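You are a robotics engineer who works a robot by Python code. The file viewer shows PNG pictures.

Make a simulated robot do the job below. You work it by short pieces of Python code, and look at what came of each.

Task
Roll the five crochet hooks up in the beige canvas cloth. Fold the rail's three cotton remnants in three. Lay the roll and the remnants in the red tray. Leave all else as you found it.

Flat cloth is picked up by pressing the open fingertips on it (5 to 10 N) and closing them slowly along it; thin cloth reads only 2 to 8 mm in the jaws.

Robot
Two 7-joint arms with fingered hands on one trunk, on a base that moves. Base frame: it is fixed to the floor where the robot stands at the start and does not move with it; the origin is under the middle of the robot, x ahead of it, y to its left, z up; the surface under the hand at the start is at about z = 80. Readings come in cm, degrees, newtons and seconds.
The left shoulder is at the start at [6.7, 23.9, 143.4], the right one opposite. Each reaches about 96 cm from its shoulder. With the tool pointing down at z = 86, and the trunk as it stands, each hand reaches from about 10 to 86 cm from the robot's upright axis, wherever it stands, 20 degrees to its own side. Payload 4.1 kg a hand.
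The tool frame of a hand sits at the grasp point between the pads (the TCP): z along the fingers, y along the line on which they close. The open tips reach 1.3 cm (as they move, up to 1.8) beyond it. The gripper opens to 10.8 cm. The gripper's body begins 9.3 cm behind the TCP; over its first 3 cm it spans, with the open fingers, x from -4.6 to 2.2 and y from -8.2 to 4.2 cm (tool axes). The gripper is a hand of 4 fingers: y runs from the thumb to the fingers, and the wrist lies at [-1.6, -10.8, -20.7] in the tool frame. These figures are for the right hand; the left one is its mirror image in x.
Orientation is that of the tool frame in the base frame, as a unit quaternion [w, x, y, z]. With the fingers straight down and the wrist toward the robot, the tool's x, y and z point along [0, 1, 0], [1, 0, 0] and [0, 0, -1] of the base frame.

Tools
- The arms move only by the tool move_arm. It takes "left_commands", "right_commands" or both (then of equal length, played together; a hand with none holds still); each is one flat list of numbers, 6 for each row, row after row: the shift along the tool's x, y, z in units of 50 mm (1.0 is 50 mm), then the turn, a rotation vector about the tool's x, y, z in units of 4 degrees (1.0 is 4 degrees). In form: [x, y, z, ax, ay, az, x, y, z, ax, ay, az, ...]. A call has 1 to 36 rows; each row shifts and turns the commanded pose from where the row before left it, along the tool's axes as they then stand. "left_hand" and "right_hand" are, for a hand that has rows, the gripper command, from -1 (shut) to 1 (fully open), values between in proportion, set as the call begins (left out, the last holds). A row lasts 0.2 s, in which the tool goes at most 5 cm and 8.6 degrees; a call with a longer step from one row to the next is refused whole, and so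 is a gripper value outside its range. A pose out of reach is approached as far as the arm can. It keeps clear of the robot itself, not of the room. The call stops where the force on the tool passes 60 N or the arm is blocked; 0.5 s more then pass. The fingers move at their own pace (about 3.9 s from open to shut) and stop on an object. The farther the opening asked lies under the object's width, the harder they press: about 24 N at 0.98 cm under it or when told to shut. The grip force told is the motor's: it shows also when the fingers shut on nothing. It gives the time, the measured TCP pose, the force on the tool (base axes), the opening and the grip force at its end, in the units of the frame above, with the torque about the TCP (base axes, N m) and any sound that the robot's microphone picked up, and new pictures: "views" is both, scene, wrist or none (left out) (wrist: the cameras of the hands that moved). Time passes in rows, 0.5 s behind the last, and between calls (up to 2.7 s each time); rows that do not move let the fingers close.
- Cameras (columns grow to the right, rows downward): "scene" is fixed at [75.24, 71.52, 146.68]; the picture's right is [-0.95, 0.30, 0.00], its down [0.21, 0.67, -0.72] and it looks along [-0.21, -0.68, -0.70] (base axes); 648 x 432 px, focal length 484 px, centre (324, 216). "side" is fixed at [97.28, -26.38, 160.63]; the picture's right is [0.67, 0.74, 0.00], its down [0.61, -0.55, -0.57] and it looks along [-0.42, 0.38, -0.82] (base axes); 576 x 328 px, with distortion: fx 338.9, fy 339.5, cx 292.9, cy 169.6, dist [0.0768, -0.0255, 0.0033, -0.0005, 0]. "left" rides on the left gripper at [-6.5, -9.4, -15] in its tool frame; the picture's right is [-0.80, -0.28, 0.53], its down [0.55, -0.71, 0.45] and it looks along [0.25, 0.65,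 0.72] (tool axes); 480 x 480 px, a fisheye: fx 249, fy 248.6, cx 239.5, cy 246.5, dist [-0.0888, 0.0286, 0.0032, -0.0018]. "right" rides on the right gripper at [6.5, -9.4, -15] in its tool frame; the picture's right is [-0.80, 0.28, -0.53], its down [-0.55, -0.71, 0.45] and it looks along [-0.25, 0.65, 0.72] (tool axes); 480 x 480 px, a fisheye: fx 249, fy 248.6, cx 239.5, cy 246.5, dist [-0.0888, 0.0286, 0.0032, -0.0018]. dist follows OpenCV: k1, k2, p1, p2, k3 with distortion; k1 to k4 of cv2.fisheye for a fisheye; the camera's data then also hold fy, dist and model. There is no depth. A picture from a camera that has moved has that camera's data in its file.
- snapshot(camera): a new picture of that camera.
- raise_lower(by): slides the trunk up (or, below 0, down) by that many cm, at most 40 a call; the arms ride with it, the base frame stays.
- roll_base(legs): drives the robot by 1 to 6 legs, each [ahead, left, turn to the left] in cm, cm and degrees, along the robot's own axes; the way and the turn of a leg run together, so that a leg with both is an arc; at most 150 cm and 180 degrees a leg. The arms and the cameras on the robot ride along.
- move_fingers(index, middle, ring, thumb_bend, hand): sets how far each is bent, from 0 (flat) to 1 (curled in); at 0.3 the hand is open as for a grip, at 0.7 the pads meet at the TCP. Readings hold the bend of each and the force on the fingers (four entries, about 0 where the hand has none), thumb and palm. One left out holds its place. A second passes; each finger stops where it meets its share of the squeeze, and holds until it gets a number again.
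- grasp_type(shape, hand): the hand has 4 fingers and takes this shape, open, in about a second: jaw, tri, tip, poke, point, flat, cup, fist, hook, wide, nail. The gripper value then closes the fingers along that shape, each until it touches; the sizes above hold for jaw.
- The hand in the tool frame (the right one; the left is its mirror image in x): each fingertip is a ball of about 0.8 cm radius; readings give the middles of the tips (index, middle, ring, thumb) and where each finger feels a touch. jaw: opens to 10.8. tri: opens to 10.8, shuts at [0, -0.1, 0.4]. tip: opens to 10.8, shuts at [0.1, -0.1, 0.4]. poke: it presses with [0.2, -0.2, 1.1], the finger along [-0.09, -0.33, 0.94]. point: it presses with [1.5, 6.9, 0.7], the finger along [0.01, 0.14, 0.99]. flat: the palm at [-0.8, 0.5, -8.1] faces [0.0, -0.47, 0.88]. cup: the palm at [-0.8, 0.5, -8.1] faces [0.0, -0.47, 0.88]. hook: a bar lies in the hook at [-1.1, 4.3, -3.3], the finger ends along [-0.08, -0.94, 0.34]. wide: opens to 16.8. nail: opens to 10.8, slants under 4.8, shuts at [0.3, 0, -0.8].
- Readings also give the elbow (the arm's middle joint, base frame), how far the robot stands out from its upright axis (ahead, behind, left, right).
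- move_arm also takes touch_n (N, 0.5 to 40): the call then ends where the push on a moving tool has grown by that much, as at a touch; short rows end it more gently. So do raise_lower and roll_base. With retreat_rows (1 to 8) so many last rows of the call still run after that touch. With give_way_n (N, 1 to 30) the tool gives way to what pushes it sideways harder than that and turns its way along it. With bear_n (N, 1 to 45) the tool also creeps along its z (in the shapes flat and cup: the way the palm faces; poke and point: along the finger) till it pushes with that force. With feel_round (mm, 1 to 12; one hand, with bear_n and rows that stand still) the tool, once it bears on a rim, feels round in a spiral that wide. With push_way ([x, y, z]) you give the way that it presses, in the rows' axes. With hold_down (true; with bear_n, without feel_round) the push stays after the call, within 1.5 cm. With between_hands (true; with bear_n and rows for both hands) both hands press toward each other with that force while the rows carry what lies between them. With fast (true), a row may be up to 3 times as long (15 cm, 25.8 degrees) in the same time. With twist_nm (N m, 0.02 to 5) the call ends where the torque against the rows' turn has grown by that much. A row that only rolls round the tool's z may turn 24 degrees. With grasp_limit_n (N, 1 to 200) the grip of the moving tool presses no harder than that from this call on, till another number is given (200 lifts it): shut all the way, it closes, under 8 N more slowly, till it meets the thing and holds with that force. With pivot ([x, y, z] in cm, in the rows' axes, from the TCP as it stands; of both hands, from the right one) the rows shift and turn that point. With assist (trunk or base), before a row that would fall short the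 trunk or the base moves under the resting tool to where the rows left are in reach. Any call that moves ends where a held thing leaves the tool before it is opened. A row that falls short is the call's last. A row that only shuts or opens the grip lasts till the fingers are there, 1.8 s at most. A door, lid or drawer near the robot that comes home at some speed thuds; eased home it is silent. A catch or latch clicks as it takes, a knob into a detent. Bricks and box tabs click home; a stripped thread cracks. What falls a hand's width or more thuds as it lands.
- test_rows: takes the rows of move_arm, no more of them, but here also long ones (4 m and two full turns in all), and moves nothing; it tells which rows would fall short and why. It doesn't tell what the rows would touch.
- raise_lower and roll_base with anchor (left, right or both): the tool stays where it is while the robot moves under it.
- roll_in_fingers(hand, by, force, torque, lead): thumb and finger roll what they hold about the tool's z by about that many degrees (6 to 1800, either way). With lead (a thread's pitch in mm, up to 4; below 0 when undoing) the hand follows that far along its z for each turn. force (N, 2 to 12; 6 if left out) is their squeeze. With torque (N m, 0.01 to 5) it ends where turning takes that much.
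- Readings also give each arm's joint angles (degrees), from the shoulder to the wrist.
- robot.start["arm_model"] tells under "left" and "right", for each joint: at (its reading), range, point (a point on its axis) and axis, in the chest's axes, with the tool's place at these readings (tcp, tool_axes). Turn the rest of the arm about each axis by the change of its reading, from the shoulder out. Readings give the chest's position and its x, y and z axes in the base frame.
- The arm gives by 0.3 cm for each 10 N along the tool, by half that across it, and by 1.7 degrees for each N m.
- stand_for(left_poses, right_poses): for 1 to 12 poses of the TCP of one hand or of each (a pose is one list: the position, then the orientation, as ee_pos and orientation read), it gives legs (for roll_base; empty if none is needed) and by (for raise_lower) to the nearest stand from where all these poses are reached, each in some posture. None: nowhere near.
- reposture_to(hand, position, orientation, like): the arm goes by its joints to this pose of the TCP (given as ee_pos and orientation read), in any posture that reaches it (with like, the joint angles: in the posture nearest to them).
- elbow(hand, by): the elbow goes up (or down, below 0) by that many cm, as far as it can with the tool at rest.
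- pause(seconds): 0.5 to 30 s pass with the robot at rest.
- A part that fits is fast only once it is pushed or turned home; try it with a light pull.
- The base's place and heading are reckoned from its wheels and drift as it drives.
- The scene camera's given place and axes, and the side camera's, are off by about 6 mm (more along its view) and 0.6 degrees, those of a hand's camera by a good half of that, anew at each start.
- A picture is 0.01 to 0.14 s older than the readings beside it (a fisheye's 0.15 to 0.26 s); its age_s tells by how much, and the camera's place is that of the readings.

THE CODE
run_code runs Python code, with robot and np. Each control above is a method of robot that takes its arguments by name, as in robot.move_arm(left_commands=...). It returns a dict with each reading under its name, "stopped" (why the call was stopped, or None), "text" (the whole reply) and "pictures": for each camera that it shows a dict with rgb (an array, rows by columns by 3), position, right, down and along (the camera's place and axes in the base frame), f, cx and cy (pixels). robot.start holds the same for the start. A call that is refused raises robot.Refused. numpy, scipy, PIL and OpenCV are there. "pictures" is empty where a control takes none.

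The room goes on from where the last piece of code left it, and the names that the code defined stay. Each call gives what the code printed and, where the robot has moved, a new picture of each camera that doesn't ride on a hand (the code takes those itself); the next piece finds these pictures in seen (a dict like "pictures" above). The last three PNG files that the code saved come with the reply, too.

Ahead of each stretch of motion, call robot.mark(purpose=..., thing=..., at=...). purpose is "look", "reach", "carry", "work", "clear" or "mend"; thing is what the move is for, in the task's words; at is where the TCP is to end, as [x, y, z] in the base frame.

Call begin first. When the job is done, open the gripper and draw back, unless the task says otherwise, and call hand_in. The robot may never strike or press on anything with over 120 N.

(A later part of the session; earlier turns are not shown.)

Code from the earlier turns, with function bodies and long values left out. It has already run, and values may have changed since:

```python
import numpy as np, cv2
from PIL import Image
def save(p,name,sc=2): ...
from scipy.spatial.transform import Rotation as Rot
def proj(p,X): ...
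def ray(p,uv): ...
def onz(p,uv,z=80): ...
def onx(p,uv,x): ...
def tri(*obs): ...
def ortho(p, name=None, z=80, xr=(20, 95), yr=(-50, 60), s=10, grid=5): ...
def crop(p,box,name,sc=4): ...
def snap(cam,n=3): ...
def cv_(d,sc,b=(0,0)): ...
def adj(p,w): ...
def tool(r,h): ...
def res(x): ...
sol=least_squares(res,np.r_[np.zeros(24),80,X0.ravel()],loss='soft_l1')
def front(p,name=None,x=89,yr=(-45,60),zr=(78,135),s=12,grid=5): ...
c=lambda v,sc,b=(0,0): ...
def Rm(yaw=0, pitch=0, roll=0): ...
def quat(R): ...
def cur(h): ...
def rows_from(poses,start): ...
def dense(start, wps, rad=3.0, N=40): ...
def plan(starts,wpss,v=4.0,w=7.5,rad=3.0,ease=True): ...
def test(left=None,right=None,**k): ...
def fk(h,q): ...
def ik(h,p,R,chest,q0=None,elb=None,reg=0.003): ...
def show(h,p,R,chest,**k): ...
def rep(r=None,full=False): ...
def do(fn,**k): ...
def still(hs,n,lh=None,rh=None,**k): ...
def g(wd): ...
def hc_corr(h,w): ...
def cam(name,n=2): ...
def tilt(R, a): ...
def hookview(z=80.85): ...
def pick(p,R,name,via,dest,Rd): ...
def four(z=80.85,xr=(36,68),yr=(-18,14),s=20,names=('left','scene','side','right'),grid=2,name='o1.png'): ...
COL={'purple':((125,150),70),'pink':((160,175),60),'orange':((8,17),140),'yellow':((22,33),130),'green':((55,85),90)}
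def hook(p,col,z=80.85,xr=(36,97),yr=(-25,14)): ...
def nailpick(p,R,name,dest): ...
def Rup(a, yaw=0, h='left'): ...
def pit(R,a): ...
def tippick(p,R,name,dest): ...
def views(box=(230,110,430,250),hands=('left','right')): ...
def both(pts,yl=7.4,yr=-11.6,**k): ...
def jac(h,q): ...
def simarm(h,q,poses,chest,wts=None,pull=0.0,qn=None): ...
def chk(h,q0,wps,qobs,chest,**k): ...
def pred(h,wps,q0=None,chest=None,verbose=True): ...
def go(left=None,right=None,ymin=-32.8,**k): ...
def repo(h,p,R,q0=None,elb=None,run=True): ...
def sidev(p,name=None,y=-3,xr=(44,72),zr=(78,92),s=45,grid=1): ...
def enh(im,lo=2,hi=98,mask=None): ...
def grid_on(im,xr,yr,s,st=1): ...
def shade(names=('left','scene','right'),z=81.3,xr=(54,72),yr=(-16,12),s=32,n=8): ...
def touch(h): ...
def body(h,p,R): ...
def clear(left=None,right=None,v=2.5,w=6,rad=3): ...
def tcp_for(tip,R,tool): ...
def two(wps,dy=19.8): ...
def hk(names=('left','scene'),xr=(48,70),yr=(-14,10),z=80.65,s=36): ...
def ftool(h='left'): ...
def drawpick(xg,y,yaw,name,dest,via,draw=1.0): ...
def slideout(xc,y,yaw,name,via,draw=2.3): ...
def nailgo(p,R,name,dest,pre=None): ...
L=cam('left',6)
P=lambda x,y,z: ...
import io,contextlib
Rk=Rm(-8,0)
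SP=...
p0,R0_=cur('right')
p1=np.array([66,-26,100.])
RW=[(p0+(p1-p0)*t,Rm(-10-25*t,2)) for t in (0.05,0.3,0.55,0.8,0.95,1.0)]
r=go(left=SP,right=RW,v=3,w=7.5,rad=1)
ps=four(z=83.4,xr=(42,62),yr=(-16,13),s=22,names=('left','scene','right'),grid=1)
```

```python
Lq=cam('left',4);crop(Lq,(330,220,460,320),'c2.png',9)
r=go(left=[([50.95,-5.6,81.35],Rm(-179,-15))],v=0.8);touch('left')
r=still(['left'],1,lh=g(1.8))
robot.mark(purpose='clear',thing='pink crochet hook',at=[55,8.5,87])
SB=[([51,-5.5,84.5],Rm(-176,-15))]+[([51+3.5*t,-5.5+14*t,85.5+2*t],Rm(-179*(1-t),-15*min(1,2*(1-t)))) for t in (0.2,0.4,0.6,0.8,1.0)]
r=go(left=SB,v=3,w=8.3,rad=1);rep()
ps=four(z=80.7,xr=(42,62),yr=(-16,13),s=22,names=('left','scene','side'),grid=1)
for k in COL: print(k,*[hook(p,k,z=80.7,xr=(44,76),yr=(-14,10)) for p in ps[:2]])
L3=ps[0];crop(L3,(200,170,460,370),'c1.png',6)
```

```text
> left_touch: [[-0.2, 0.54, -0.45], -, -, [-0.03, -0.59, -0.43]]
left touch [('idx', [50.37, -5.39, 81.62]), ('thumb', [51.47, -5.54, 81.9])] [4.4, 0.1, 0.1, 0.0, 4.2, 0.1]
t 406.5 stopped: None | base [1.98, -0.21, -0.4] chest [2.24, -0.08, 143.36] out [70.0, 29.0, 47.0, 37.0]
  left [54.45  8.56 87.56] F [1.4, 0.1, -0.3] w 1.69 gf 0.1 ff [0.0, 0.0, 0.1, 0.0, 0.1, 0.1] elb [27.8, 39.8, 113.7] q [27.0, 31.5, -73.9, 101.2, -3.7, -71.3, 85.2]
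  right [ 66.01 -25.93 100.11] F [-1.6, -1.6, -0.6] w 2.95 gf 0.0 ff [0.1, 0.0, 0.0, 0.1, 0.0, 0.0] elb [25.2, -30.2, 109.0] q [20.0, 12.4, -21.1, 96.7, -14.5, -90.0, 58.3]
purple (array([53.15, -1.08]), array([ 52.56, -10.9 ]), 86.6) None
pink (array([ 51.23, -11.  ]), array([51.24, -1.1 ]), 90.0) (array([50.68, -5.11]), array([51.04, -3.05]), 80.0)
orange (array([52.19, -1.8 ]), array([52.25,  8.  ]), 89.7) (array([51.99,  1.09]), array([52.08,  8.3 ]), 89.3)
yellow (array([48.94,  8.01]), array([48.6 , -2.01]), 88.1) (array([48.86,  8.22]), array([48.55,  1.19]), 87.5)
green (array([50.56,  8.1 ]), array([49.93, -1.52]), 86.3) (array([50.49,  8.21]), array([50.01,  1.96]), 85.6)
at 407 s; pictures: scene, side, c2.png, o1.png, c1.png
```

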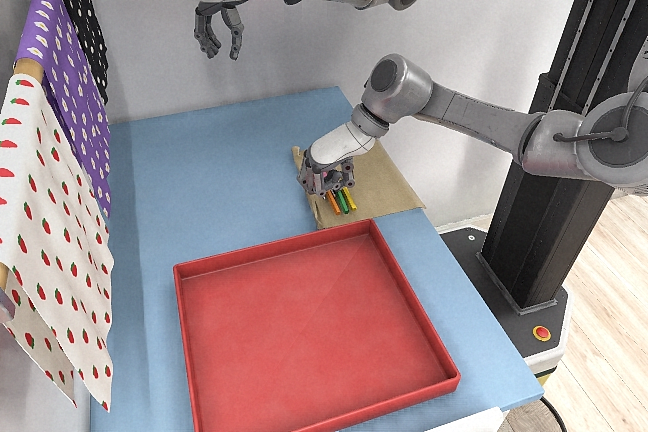

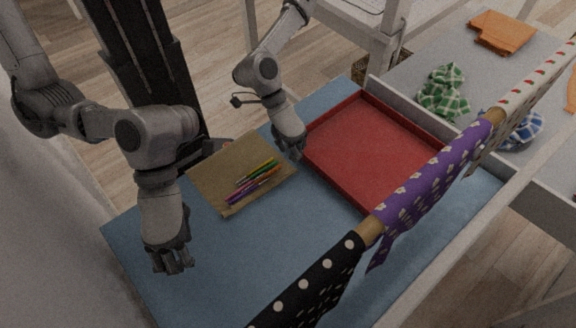

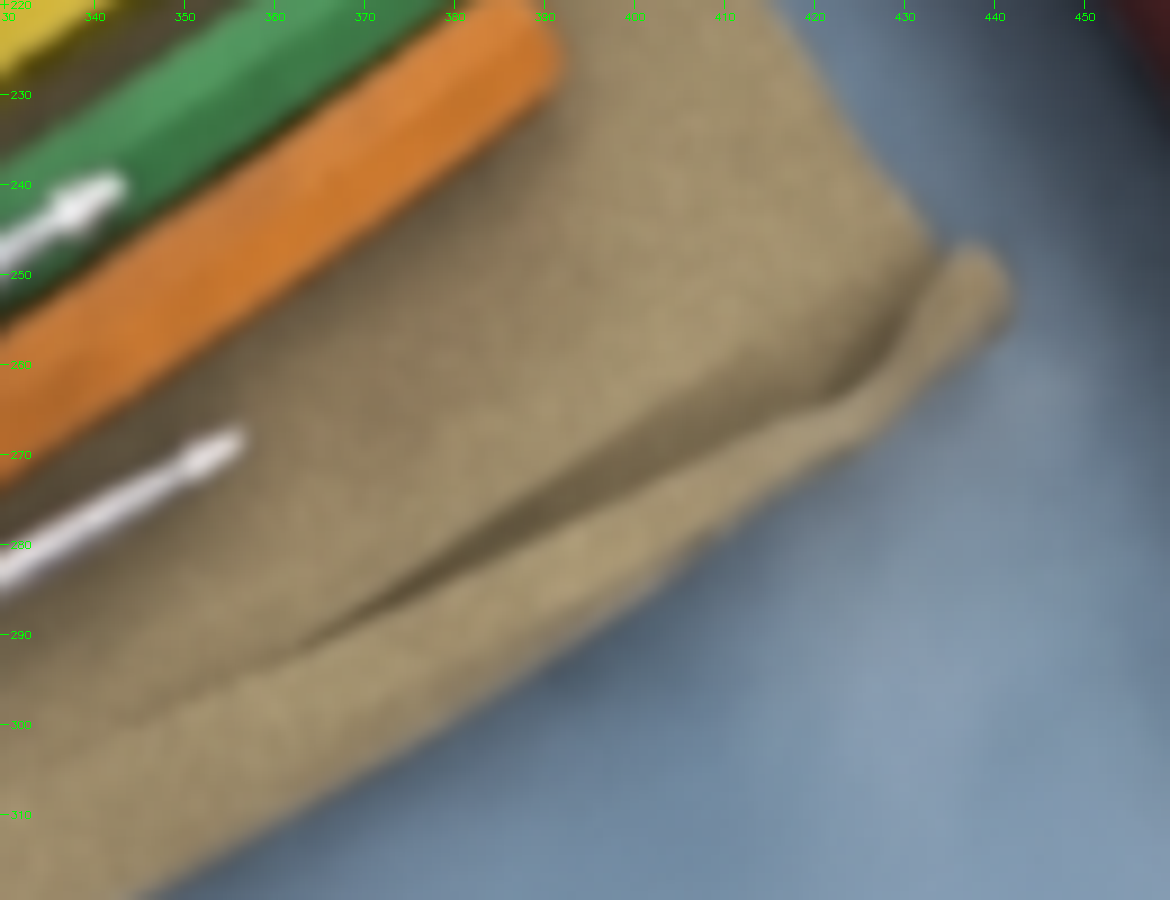

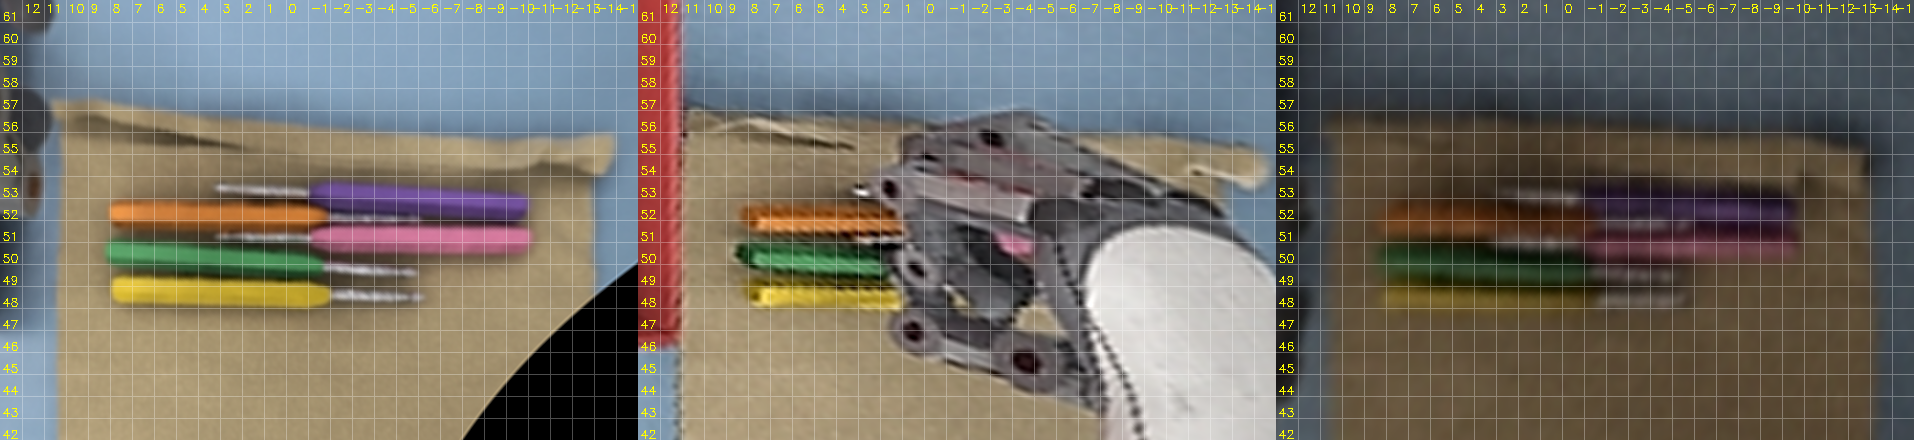

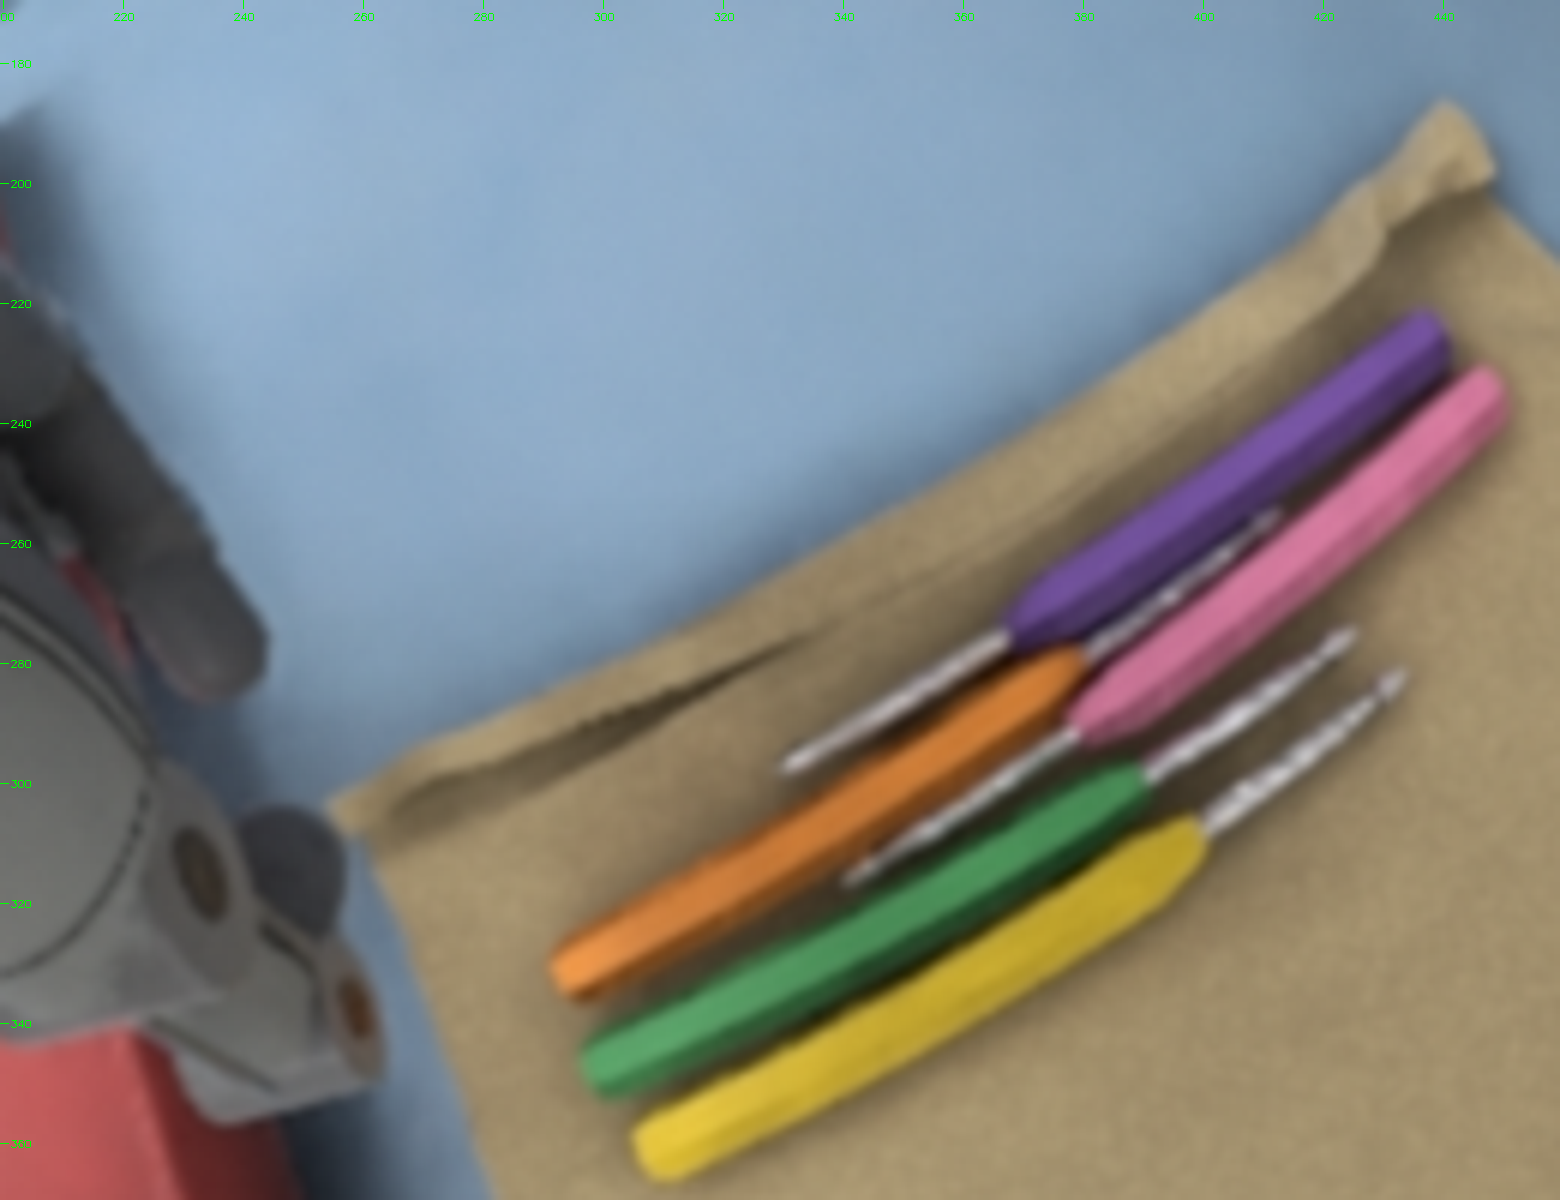

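```python
for nm,a,b in(('corner',(435.5,247.5),(256.5,307)),('apex',(441.5,253),(254.5,303)),('edge kink',(422,265),(266.5,299)),('slit end',(363,291.5),(333,275.5)),('foot',(433,247),(260,310))):
    print(nm,tri((Lq,a),(L3,b)))
for nm,a,b in(('r corner',(430,191),(448.5,198)),('r apex',(424,184),(440,186.5)),('r kink',(410,205),(430.5,209))):
    print(nm,tri((L,a),(L3,b)))
Lq2=Lq
print('r corner',tri((Lq,(192,364)),(L3,(448.5,198))),'apex',tri((Lq,(197,378)),(L3,(440,186.5))),'kink',tri((Lq,(216,364)),(L3,(430.5,209))))
crop(Lq,(175,315,285,395),'c2.png',10)
```

```text
corner (array([56.1 ,  9.87, 82.11]), [0.11, 0.11])
apex (array([56.77, 10.09, 81.9 ]), [0.03, 0.03])
edge kink (array([56.47,  8.42, 81.74]), [0.38, 0.38])
slit end (array([55.16,  2.34, 81.28]), [0.46, 0.46])
foot (array([55.93,  9.91, 81.51]), [0.06, 0.06])
r corner (array([ 52.33, -11.14,  85.44]), [0.19, 0.19])
r apex (array([ 55.53, -14.21,  81.46]), [0.0, 0.0])
r kink (array([52.99, -9.12, 84.66]), [0.09, 0.09])
r corner (array([ 53.78, -13.75,  81.55]), [0.01, 0.01]) apex (array([ 55.3 , -13.77,  81.86]), [0.11, 0.11]) kink (array([ 54.62, -11.5 ,  80.78]), [0.13, 0.13])
at 407 s; pictures: c2.png
```

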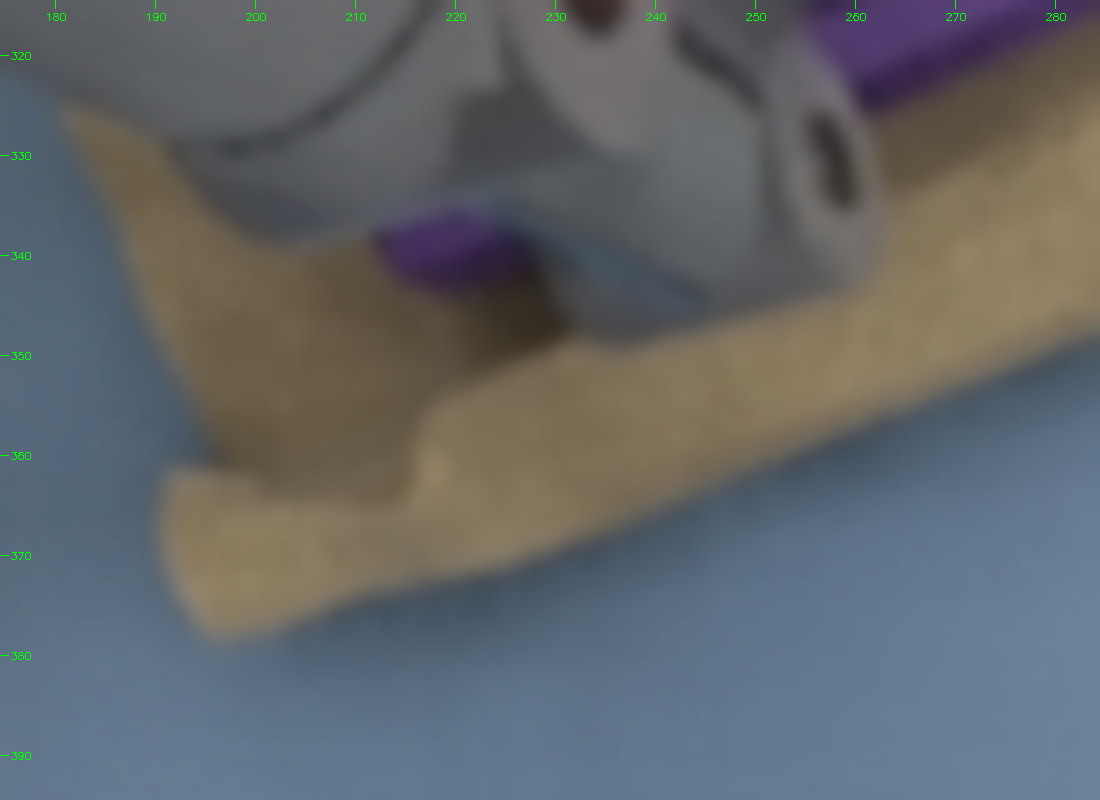

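```python
robot.mark(purpose='reach',thing='far corners of the beige canvas cloth',at=[56.4,9.1,82.1])
do('grasp_type',shape='jaw',hand='left')
RL,RR=Rm(0,25),Rm(0,35)
pc=[0,0,0.35]
pL=tcp_for([56.55,9.1,81.8],RL,pc);pR=tcp_for([54.8,-12.7,82.0],RR,pc)
WL=[([55.5,9,87],Rm(0,12)),(pL+[-0.3,0,2.6],RL)]
WR=[([59,-18,92],Rm(-14,20)),(pR+[-1.1,0,2.6],RR)]
clear(WL,WR);pred('right',WR)
r=go(left=WL,right=WR,lh=g(1.7),rh=g(1.7),v=1.8,w=4,rad=2,hold=2);rep(full=True)
Sx,pp=views(box=(260,120,420,240))
```

```text
clear [20.  16.9 13.9 11.1  8.7  7.   5.7  4.7  4.3  4.5  4.8]
right q [ -5.  18. -42.  81. -82. -36. 107.] elbow [  7.9 -33.6 106.2] elbow y range -33.6 -30.2 zmin 106.0 wrist y -19.9 -14.3 zmin 95.6
Traceback (most recent call last):
  File "code140", line 10, in <module>
    r=go(left=WL,right=WR,lh=g(1.7),rh=g(1.7),v=1.8,w=4,rad=2,hold=2);rep(full=True)
  File "code51", line 11, in go
    if e<ymin or wv<-34: raise RuntimeError('right arm too near the wall: elbow %.1f wrist %.1f'%(e,wv))
                         ^^^^^^^^^^^^^^^^^^^^^^^^^^^^^^^^^^^^^^^^^^^^^^^^^^^^^^^^^^^^^^^^^^^^^^^^^^^^^^^
RuntimeError: right arm too near the wall: elbow -33.7 wrist -19.9
at 407 s; pictures: scene, side
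```

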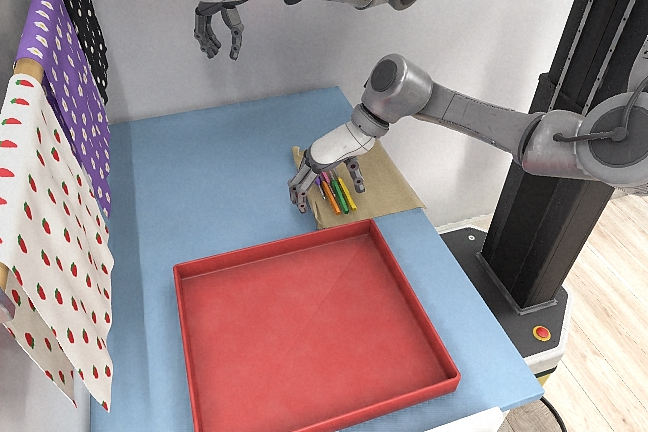

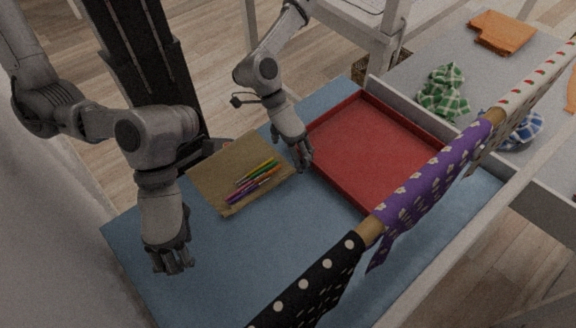

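```python
for yw,pt,rl in((0,35,0),(0,28,0),(0,35,-8),(0,35,8),(-6,30,0),(-6,30,-6),(0,28,-8),(0,20,0),(-5,28,-10)):
    R_=Rm(yw,pt,rl);p_=tcp_for([54.8,-12.7,82.0],R_,pc)
    W=[([59,-18,92],Rm(-16,pt*0.55,rl/2)),(p_+[-1.1,0,2.6],R_),(p_,R_),(p_+[-2,0,4.5],R_),(p_+[-7,0,1],R_)]
    print(yw,pt,rl,end=' ');pred('right',W)
```

```text
0 35 0 right q [-10.  20. -46.  82. -88. -40. 113.] elbow [  4.3 -35.  106.9] elbow y range -35.0 -30.2 zmin 106.0 wrist y -19.9 -14.3 zmin 94.0
0 28 0 right q [-12.  17. -43.  87. -73. -36.  96.] elbow [  3.  -33.3 106.6] elbow y range -33.3 -30.2 zmin 105.9 wrist y -19.9 -14.3 zmin 96.5
0 35 -8 right q [ -7.  21. -52.  82. -83. -47. 104.] elbow [  6.1 -35.3 106.8] elbow y range -35.3 -30.2 zmin 106.1 wrist y -19.7 -12.8 zmin 94.2
0 35 8 right q [-13.  19. -39.  82. -96. -32. 125.] elbow [  2.5 -34.1 106.9] elbow y range -34.1 -30.2 zmin 105.8 wrist y -19.9 -15.8 zmin 93.7
-6 30 0 right q [-11.  16. -45.  85. -77. -44. 101.] elbow [  3.6 -32.4 106.3] elbow y range -32.4 -30.2 zmin 105.7 wrist y -19.9 -12.2 zmin 95.8
-6 30 -6 right q [ -8.  17. -49.  84. -74. -50.  96.] elbow [  5.2 -32.8 106.2] elbow y range -32.8 -30.2 zmin 105.8 wrist y -19.8 -10.9 zmin 95.9
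0 28 -8 right q [ -8.  19. -50.  86. -70. -46.  90.] elbow [  5.4 -34.3 106.6] elbow y range -34.3 -30.2 zmin 106.1 wrist y -19.8 -12.4 zmin 96.6
0 20 0 right q [-11.  16. -43.  92. -53. -40.  76.] elbow [  3.6 -32.6 106.3] elbow y range -32.9 -30.2 zmin 105.8 wrist y -19.9 -14.3 zmin 99.1
-5 28 -10 right q [ -7.  17. -52.  85. -69. -53.  89.] elbow [  6.2 -32.9 106.2] elbow y range -32.9 -30.2 zmin 105.9 wrist y -19.7 -10.3 zmin 96.6
at 407 s; pictures: none, as the robot has not moved
```

```python
RL,RR=Rm(-5,25),Rm(-7,30)
pL=tcp_for([56.55,9.1,81.8],RL,pc);pR=tcp_for([54.8,-12.7,82.0],RR,pc)
WL=[([55.5,9,87],Rm(-2,12)),(pL+[-0.3,0,2.6],RL)]
WR=[([59,-18,92],Rm(-17,17)),(pR+[-1.1,0.1,2.6],RR)]
clear(WL,WR)
r=go(left=WL,right=WR,lh=g(1.7),rh=g(1.7),v=1.8,w=4,rad=2,hold=2);rep(full=True)
Sx,pp=views(box=(260,120,420,240))
```

```text
clear [20.1 17.2 14.4 11.7  9.3  7.7  6.4  5.   3.9  3.3  3.3]
t 412.1 stopped: None | base [1.98, -0.21, -0.4] chest [2.08, -0.06, 143.43] out [59.0, 29.0, 48.0, 40.0]
  left [56.02  9.15 84.75] F [-0.7, 2.6, 0.6] w 1.74 gf 0.0 ff [0.0, 0.0, 0.0, 0.0, 0.0, 0.0] elb [23.2, 39.8, 111.4] q [19.8, 30.5, -76.3, 85.5, -44.2, -55.8, 106.0]
     tips [[57.55, 8.2, 85.06], [57.73, 9.92, 85.02], [57.84, 11.62, 85.47], [54.65, 9.26, 83.78]] tool [[-0.82, 1.58, 0.39], [0.91, 1.6, 0.44], [2.61, 1.77, 0.02], [0.0, -1.66, 0.31]] [0.64, 0.64, 0.64, 0.64]
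  right [ 53.69 -12.65  84.92] F [-0.2, -0.1, -0.2] w 1.63 gf 0.0 ff [0.1, 0.0, 0.1, 0.1, 0.0, 0.1] elb [8.5, -31.8, 105.8] q [-3.4, 15.0, -44.6, 82.6, -68.7, -45.3, 96.5]
     tips [[55.37, -12.04, 85.33], [55.2, -13.81, 85.47], [54.72, -15.48, 85.71], [52.4, -12.51, 83.87]] tool [[0.81, 1.58, 0.44], [-0.96, 1.7, 0.35], [-2.68, 1.59, 0.0], [-0.02, -1.65, 0.26]] [0.63, 0.63, 0.64, 0.64]
Traceback (most recent call last):
  File "code142", line 8, in <module>
    Sx,pp=views(box=(260,120,420,240))
          ~~~~~^^^^^^^^^^^^^^^^^^^^^^^
  File "code34", line 6, in views
    Sx=cam('scene',3);crop(Sx,box,'c1.png',5)
  File "code11", line 43, in cam
    if name=='scene': return adj(p,W[0])
                             ~~~^^^^^^^^
  File "code5", line 12, in adj
    q=dict(p);R=Rot.from_rotvec(np.radians(w[3:])).as_matrix()
                ~~~~~~~~~~~~~~~^^^^^^^^^^^^^^^^^^^
ValueError: Expected `rot_vec` to have shape (3,) or (N, 3), got (0,)
at 412 s; pictures: scene, side
```

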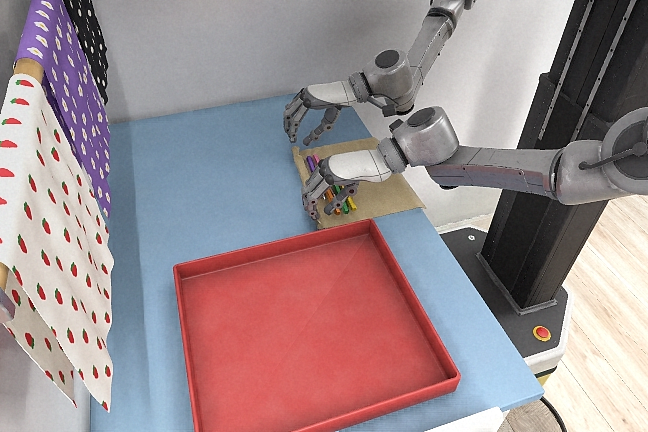

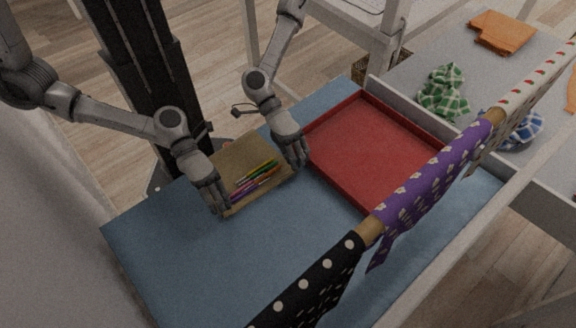

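```python
def back(adjd,name):
    raw=snap(name,1)
    A=np.array([adjd[k] for k in('right','down','along')]).T;B=np.array([raw[k] for k in('right','down','along')]).T
    return np.r_[adjd['position']-raw['position'],Rot.from_matrix(A@np.linalg.inv(B)).as_rotvec(degrees=True)]
WCAL=np.array([back(ps[1],'scene'),back(ps[2],'side')]);W=WCAL;print(W.round(2))
try: print(sol.x[:12].reshape(2,6).round(2))
except Exception as e: print(e)
Sx,pp=views(box=(260,100,420,240))
```

```text
[[-0.08 -0.51 -0.28  0.39 -0.22 -0.45]
 [ 0.19 -0.27  0.25 -0.23  0.02  0.64]]
[[-0.08 -0.51 -0.28  0.39 -0.22 -0.45]
 [ 0.19 -0.27  0.25 -0.23  0.02  0.64]]
at 412 s; pictures: c1.png, l.png
```

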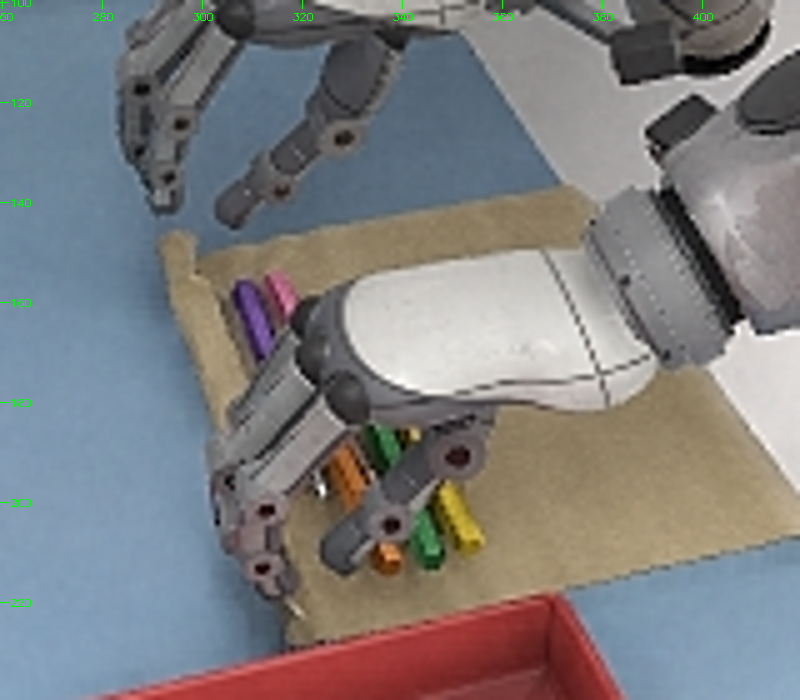

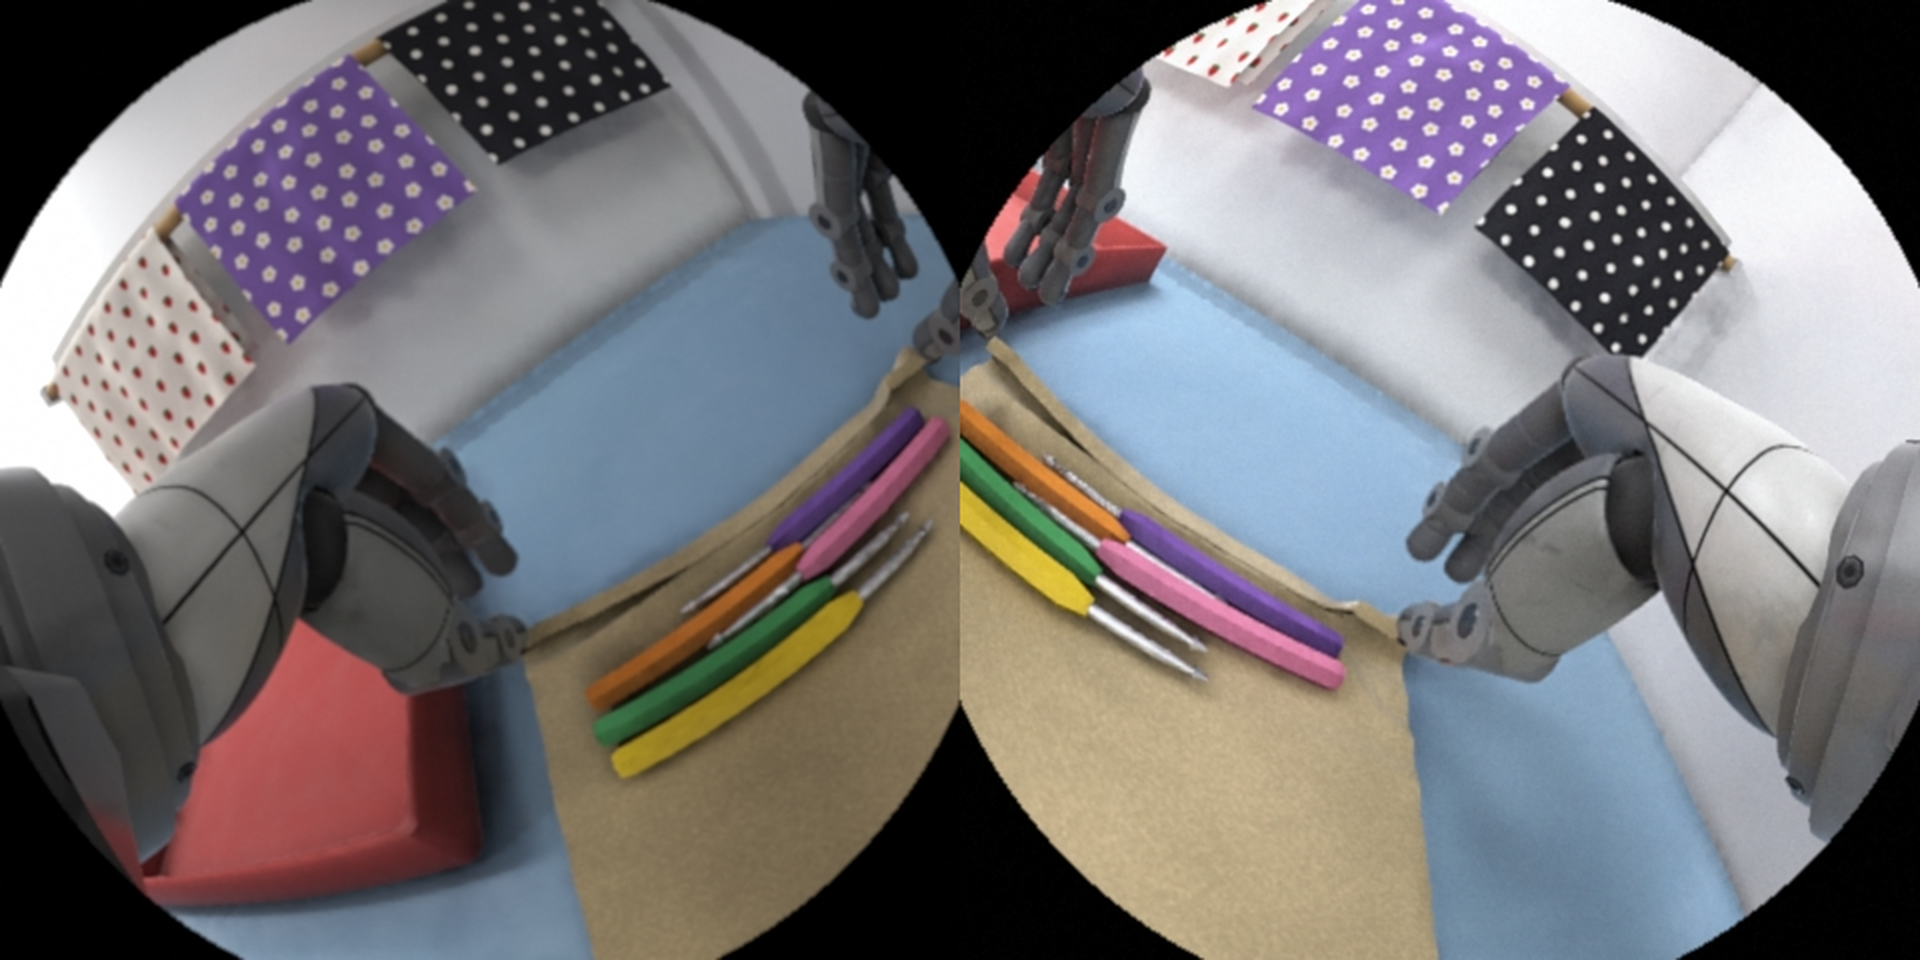

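```python
r=go(left=[(pL+[-0.3,0,0.05],RL),(pL,RL)],right=[(pR+[-1.0,0.1,0.05],RR),(pR,RR)],v=0.8,rad=0.3);rep(full=True)
Sx,pp=views(box=(260,100,420,240))
a=Image.fromarray(pp[0]['rgb']).crop((200,240,340,380)).resize((840,840),Image.BICUBIC);b=Image.fromarray(pp[1]['rgb']).crop((140,240,280,380)).resize((840,840),Image.BICUBIC)
Image.fromarray(np.hstack([a,b])).save('c2.png')
```

```text
t 413.7 stopped: None | base [1.98, -0.21, -0.4] chest [2.08, -0.05, 143.44] out [59.0, 29.0, 46.0, 40.0]
  left [56.44  9.12 82.12] F [1.0, 1.1, -0.3] w 1.72 gf 0.1 ff [0.0, 0.0, 0.0, 0.1, 0.0, 0.0] elb [23.1, 38.6, 110.8] q [19.5, 28.5, -76.3, 78.8, -48.2, -52.2, 110.8]
     tips [[57.95, 8.16, 82.44], [58.15, 9.88, 82.4], [58.28, 11.57, 82.85], [55.08, 9.24, 81.13]] tool [[-0.82, 1.58, 0.39], [0.91, 1.6, 0.44], [2.61, 1.77, 0.02], [0.0, -1.66, 0.31]] [0.64, 0.64, 0.64, 0.64]
  right [ 54.61 -12.64  82.24] F [-1.7, -2.3, -1.0] w 1.63 gf 0.1 ff [0.0, 0.0, 0.0, 0.0, 0.0, 0.0] elb [10.0, -31.3, 105.8] q [-1.3, 14.2, -44.8, 75.5, -72.4, -43.7, 103.1]
     tips [[56.29, -12.03, 82.65], [56.12, -13.8, 82.79], [55.64, -15.47, 83.03], [53.32, -12.5, 81.19]] tool [[0.81, 1.58, 0.44], [-0.96, 1.7, 0.35], [-2.68, 1.59, 0.0], [-0.02, -1.65, 0.26]] [0.63, 0.63, 0.64, 0.64]
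at 414 s; pictures: scene, side, c1.png, l.png, c2.png
```

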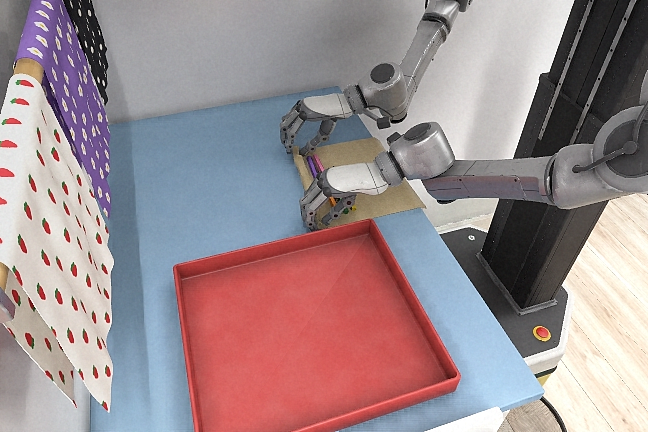

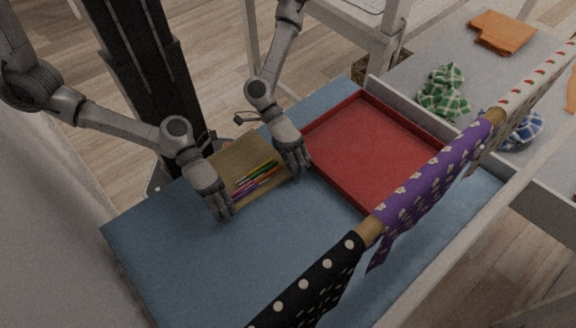

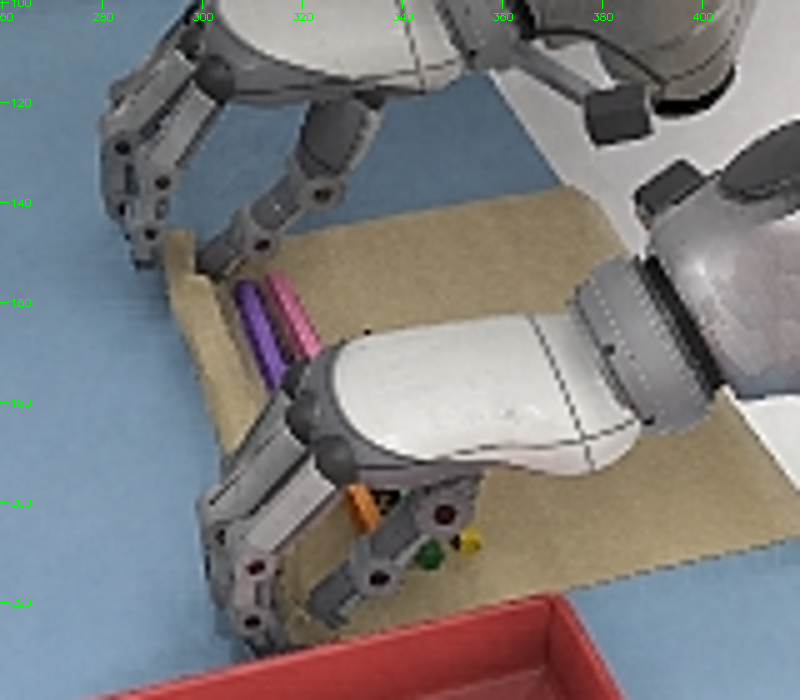

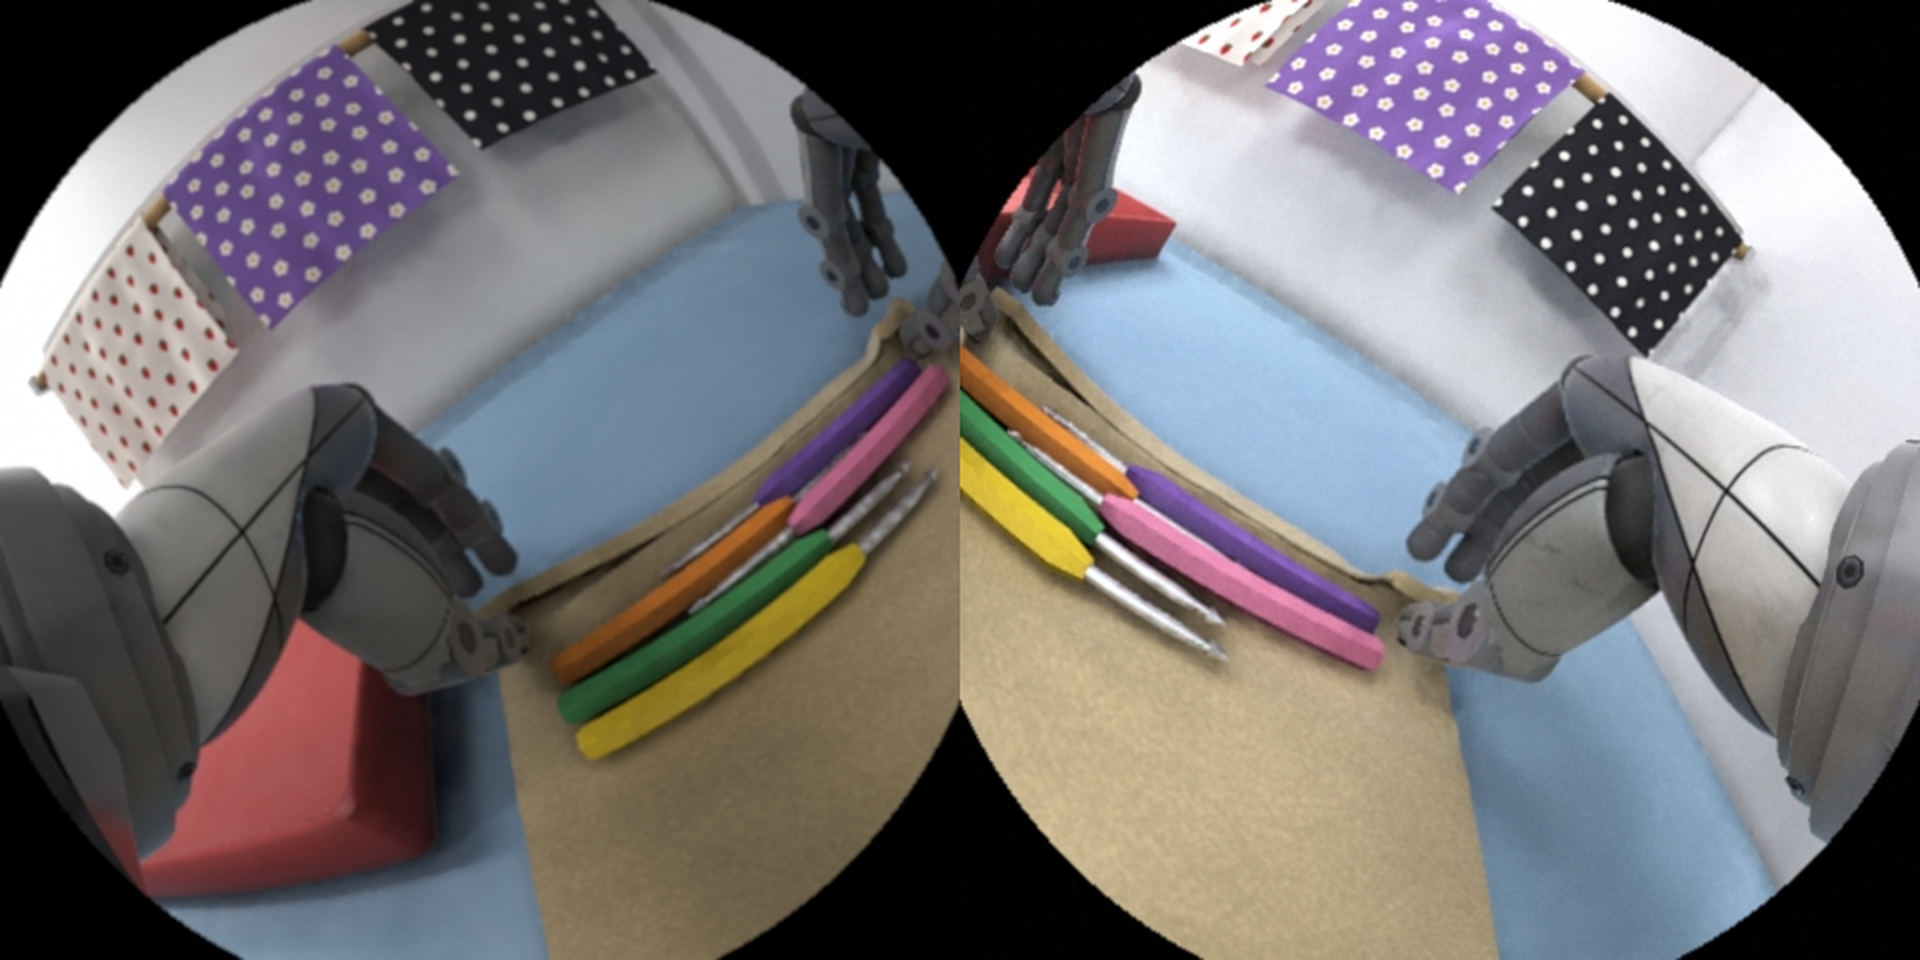

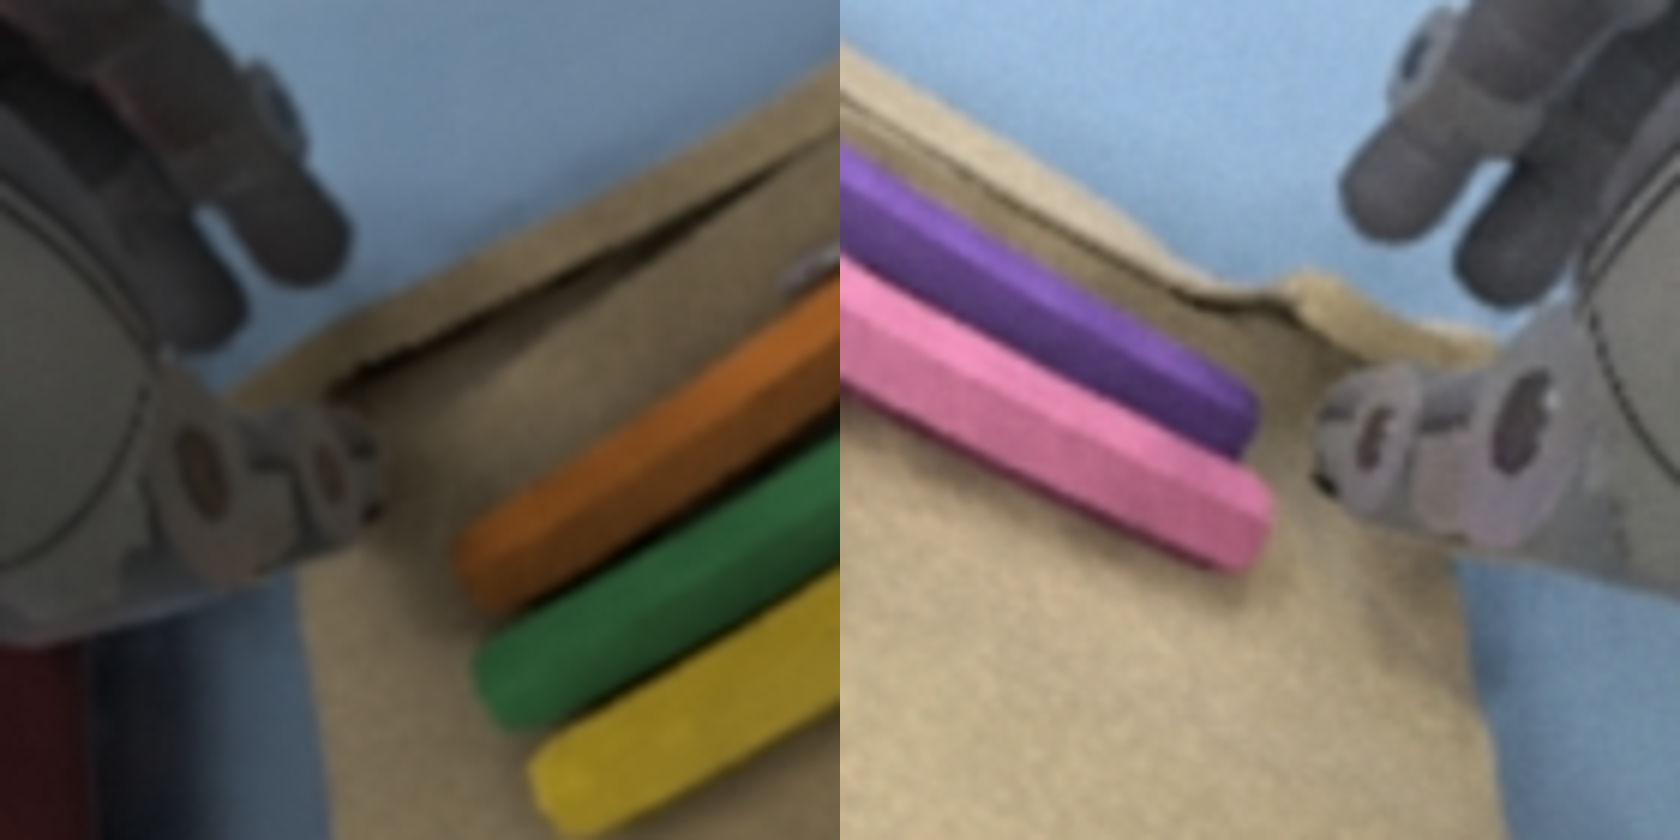

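```python
r=still(['left','right'],2,lh=-1,rh=-1,grasp_limit_n=15);rep(full=True)
robot.mark(purpose='work',thing='far edge of the beige canvas cloth',at=[54,9.3,85])
PL=lambda x,y,z,R=RL:(tcp_for([x,y,z],R,pc),R)
PR=lambda x,y,z,R=RR:(tcp_for([x,y,z],R,pc),R)
r=go(left=[PL(56.0,9.2,83.3),PL(54.4,9.3,84.7)],right=[PR(54.8,-12.8,83.2),PR(54.0,-12.9,84.3)],v=0.8,rad=0.6);rep(full=True)
Sx,pp=views(box=(260,100,420,240))
```

```text
t 416.0 stopped: None | base [1.98, -0.21, -0.4] chest [2.08, -0.06, 143.43] out [58.0, 29.0, 46.0, 40.0]
  left [56.43  9.13 82.11] F [1.3, 1.0, -0.4] w 0.0 gf 15.6 ff [0.0, 0.1, 0.0, 0.0, 0.0, 0.0] elb [23.1, 38.6, 110.8] q [19.5, 28.5, -76.3, 78.7, -48.2, -52.1, 110.8]
     tips [[56.96, 8.36, 81.82], [56.62, 10.07, 81.77], [56.78, 11.74, 82.02], [56.2, 8.96, 81.55]] tool [[-0.72, 0.42, 0.52], [0.95, -0.05, 0.35], [2.63, 0.06, 0.12], [-0.19, -0.43, 0.42]] [0.7, 0.72, 0.72, 0.7]
  right [ 54.6  -12.64  82.24] F [-0.2, -1.3, -0.8] w 0.0 gf 14.5 ff [0.1, 0.0, 0.0, 0.1, 0.0, 0.0] elb [10.0, -31.3, 105.8] q [-1.3, 14.2, -44.7, 75.6, -72.4, -43.7, 103.1]
     tips [[55.13, -11.77, 81.98], [54.9, -13.64, 81.94], [54.31, -15.29, 82.27], [54.21, -12.52, 81.52]] tool [[0.93, 0.23, 0.44], [-0.96, 0.21, 0.47], [-2.67, 0.05, -0.01], [0.07, -0.71, 0.42]] [0.7, 0.71, 0.72, 0.7]
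t 417.9 stopped: None | base [1.98, -0.21, -0.4] chest [2.06, -0.05, 143.38] out [56.0, 29.0, 48.0, 40.0]
  left [54.25  9.31 85.01] F [1.6, 0.7, -1.1] w 0.0 gf 2.7 ff [0.0, 0.0, 0.0, 0.0, 0.0, 0.0] elb [21.99, 40.4, 111.2] q [18.1, 31.3, -76.7, 87.9, -45.8, -57.6, 105.6]
     tips [[54.76, 8.41, 84.91], [54.77, 10.2, 84.77], [54.91, 11.94, 85.09], [53.8, 9.19, 84.43]] tool [[-0.85, 0.49, 0.34], [0.93, 0.3, 0.41], [2.68, 0.42, 0.12], [-0.16, -0.64, 0.34]] [0.7, 0.71, 0.71, 0.7]
  right [ 53.86 -12.95  84.65] F [1.5, -0.3, -2.1] w 0.0 gf 14.9 ff [0.1, 0.0, 0.0, 0.0, 0.0, 0.1] elb [8.8, -32.1, 105.9] q [-3.0, 15.5, -45.0, 82.1, -68.5, -45.3, 97.2]
     tips [[54.34, -12.66, 84.42], [54.01, -14.13, 84.36], [53.57, -15.6, 84.68], [53.43, -12.83, 83.91]] tool [[0.35, 0.26, 0.42], [-1.15, 0.11, 0.4], [-2.67, 0.05, -0.01], [0.06, -0.75, 0.42]] [0.7, 0.72, 0.72, 0.7]
at 419 s; pictures: scene, side, c1.png, l.png
```

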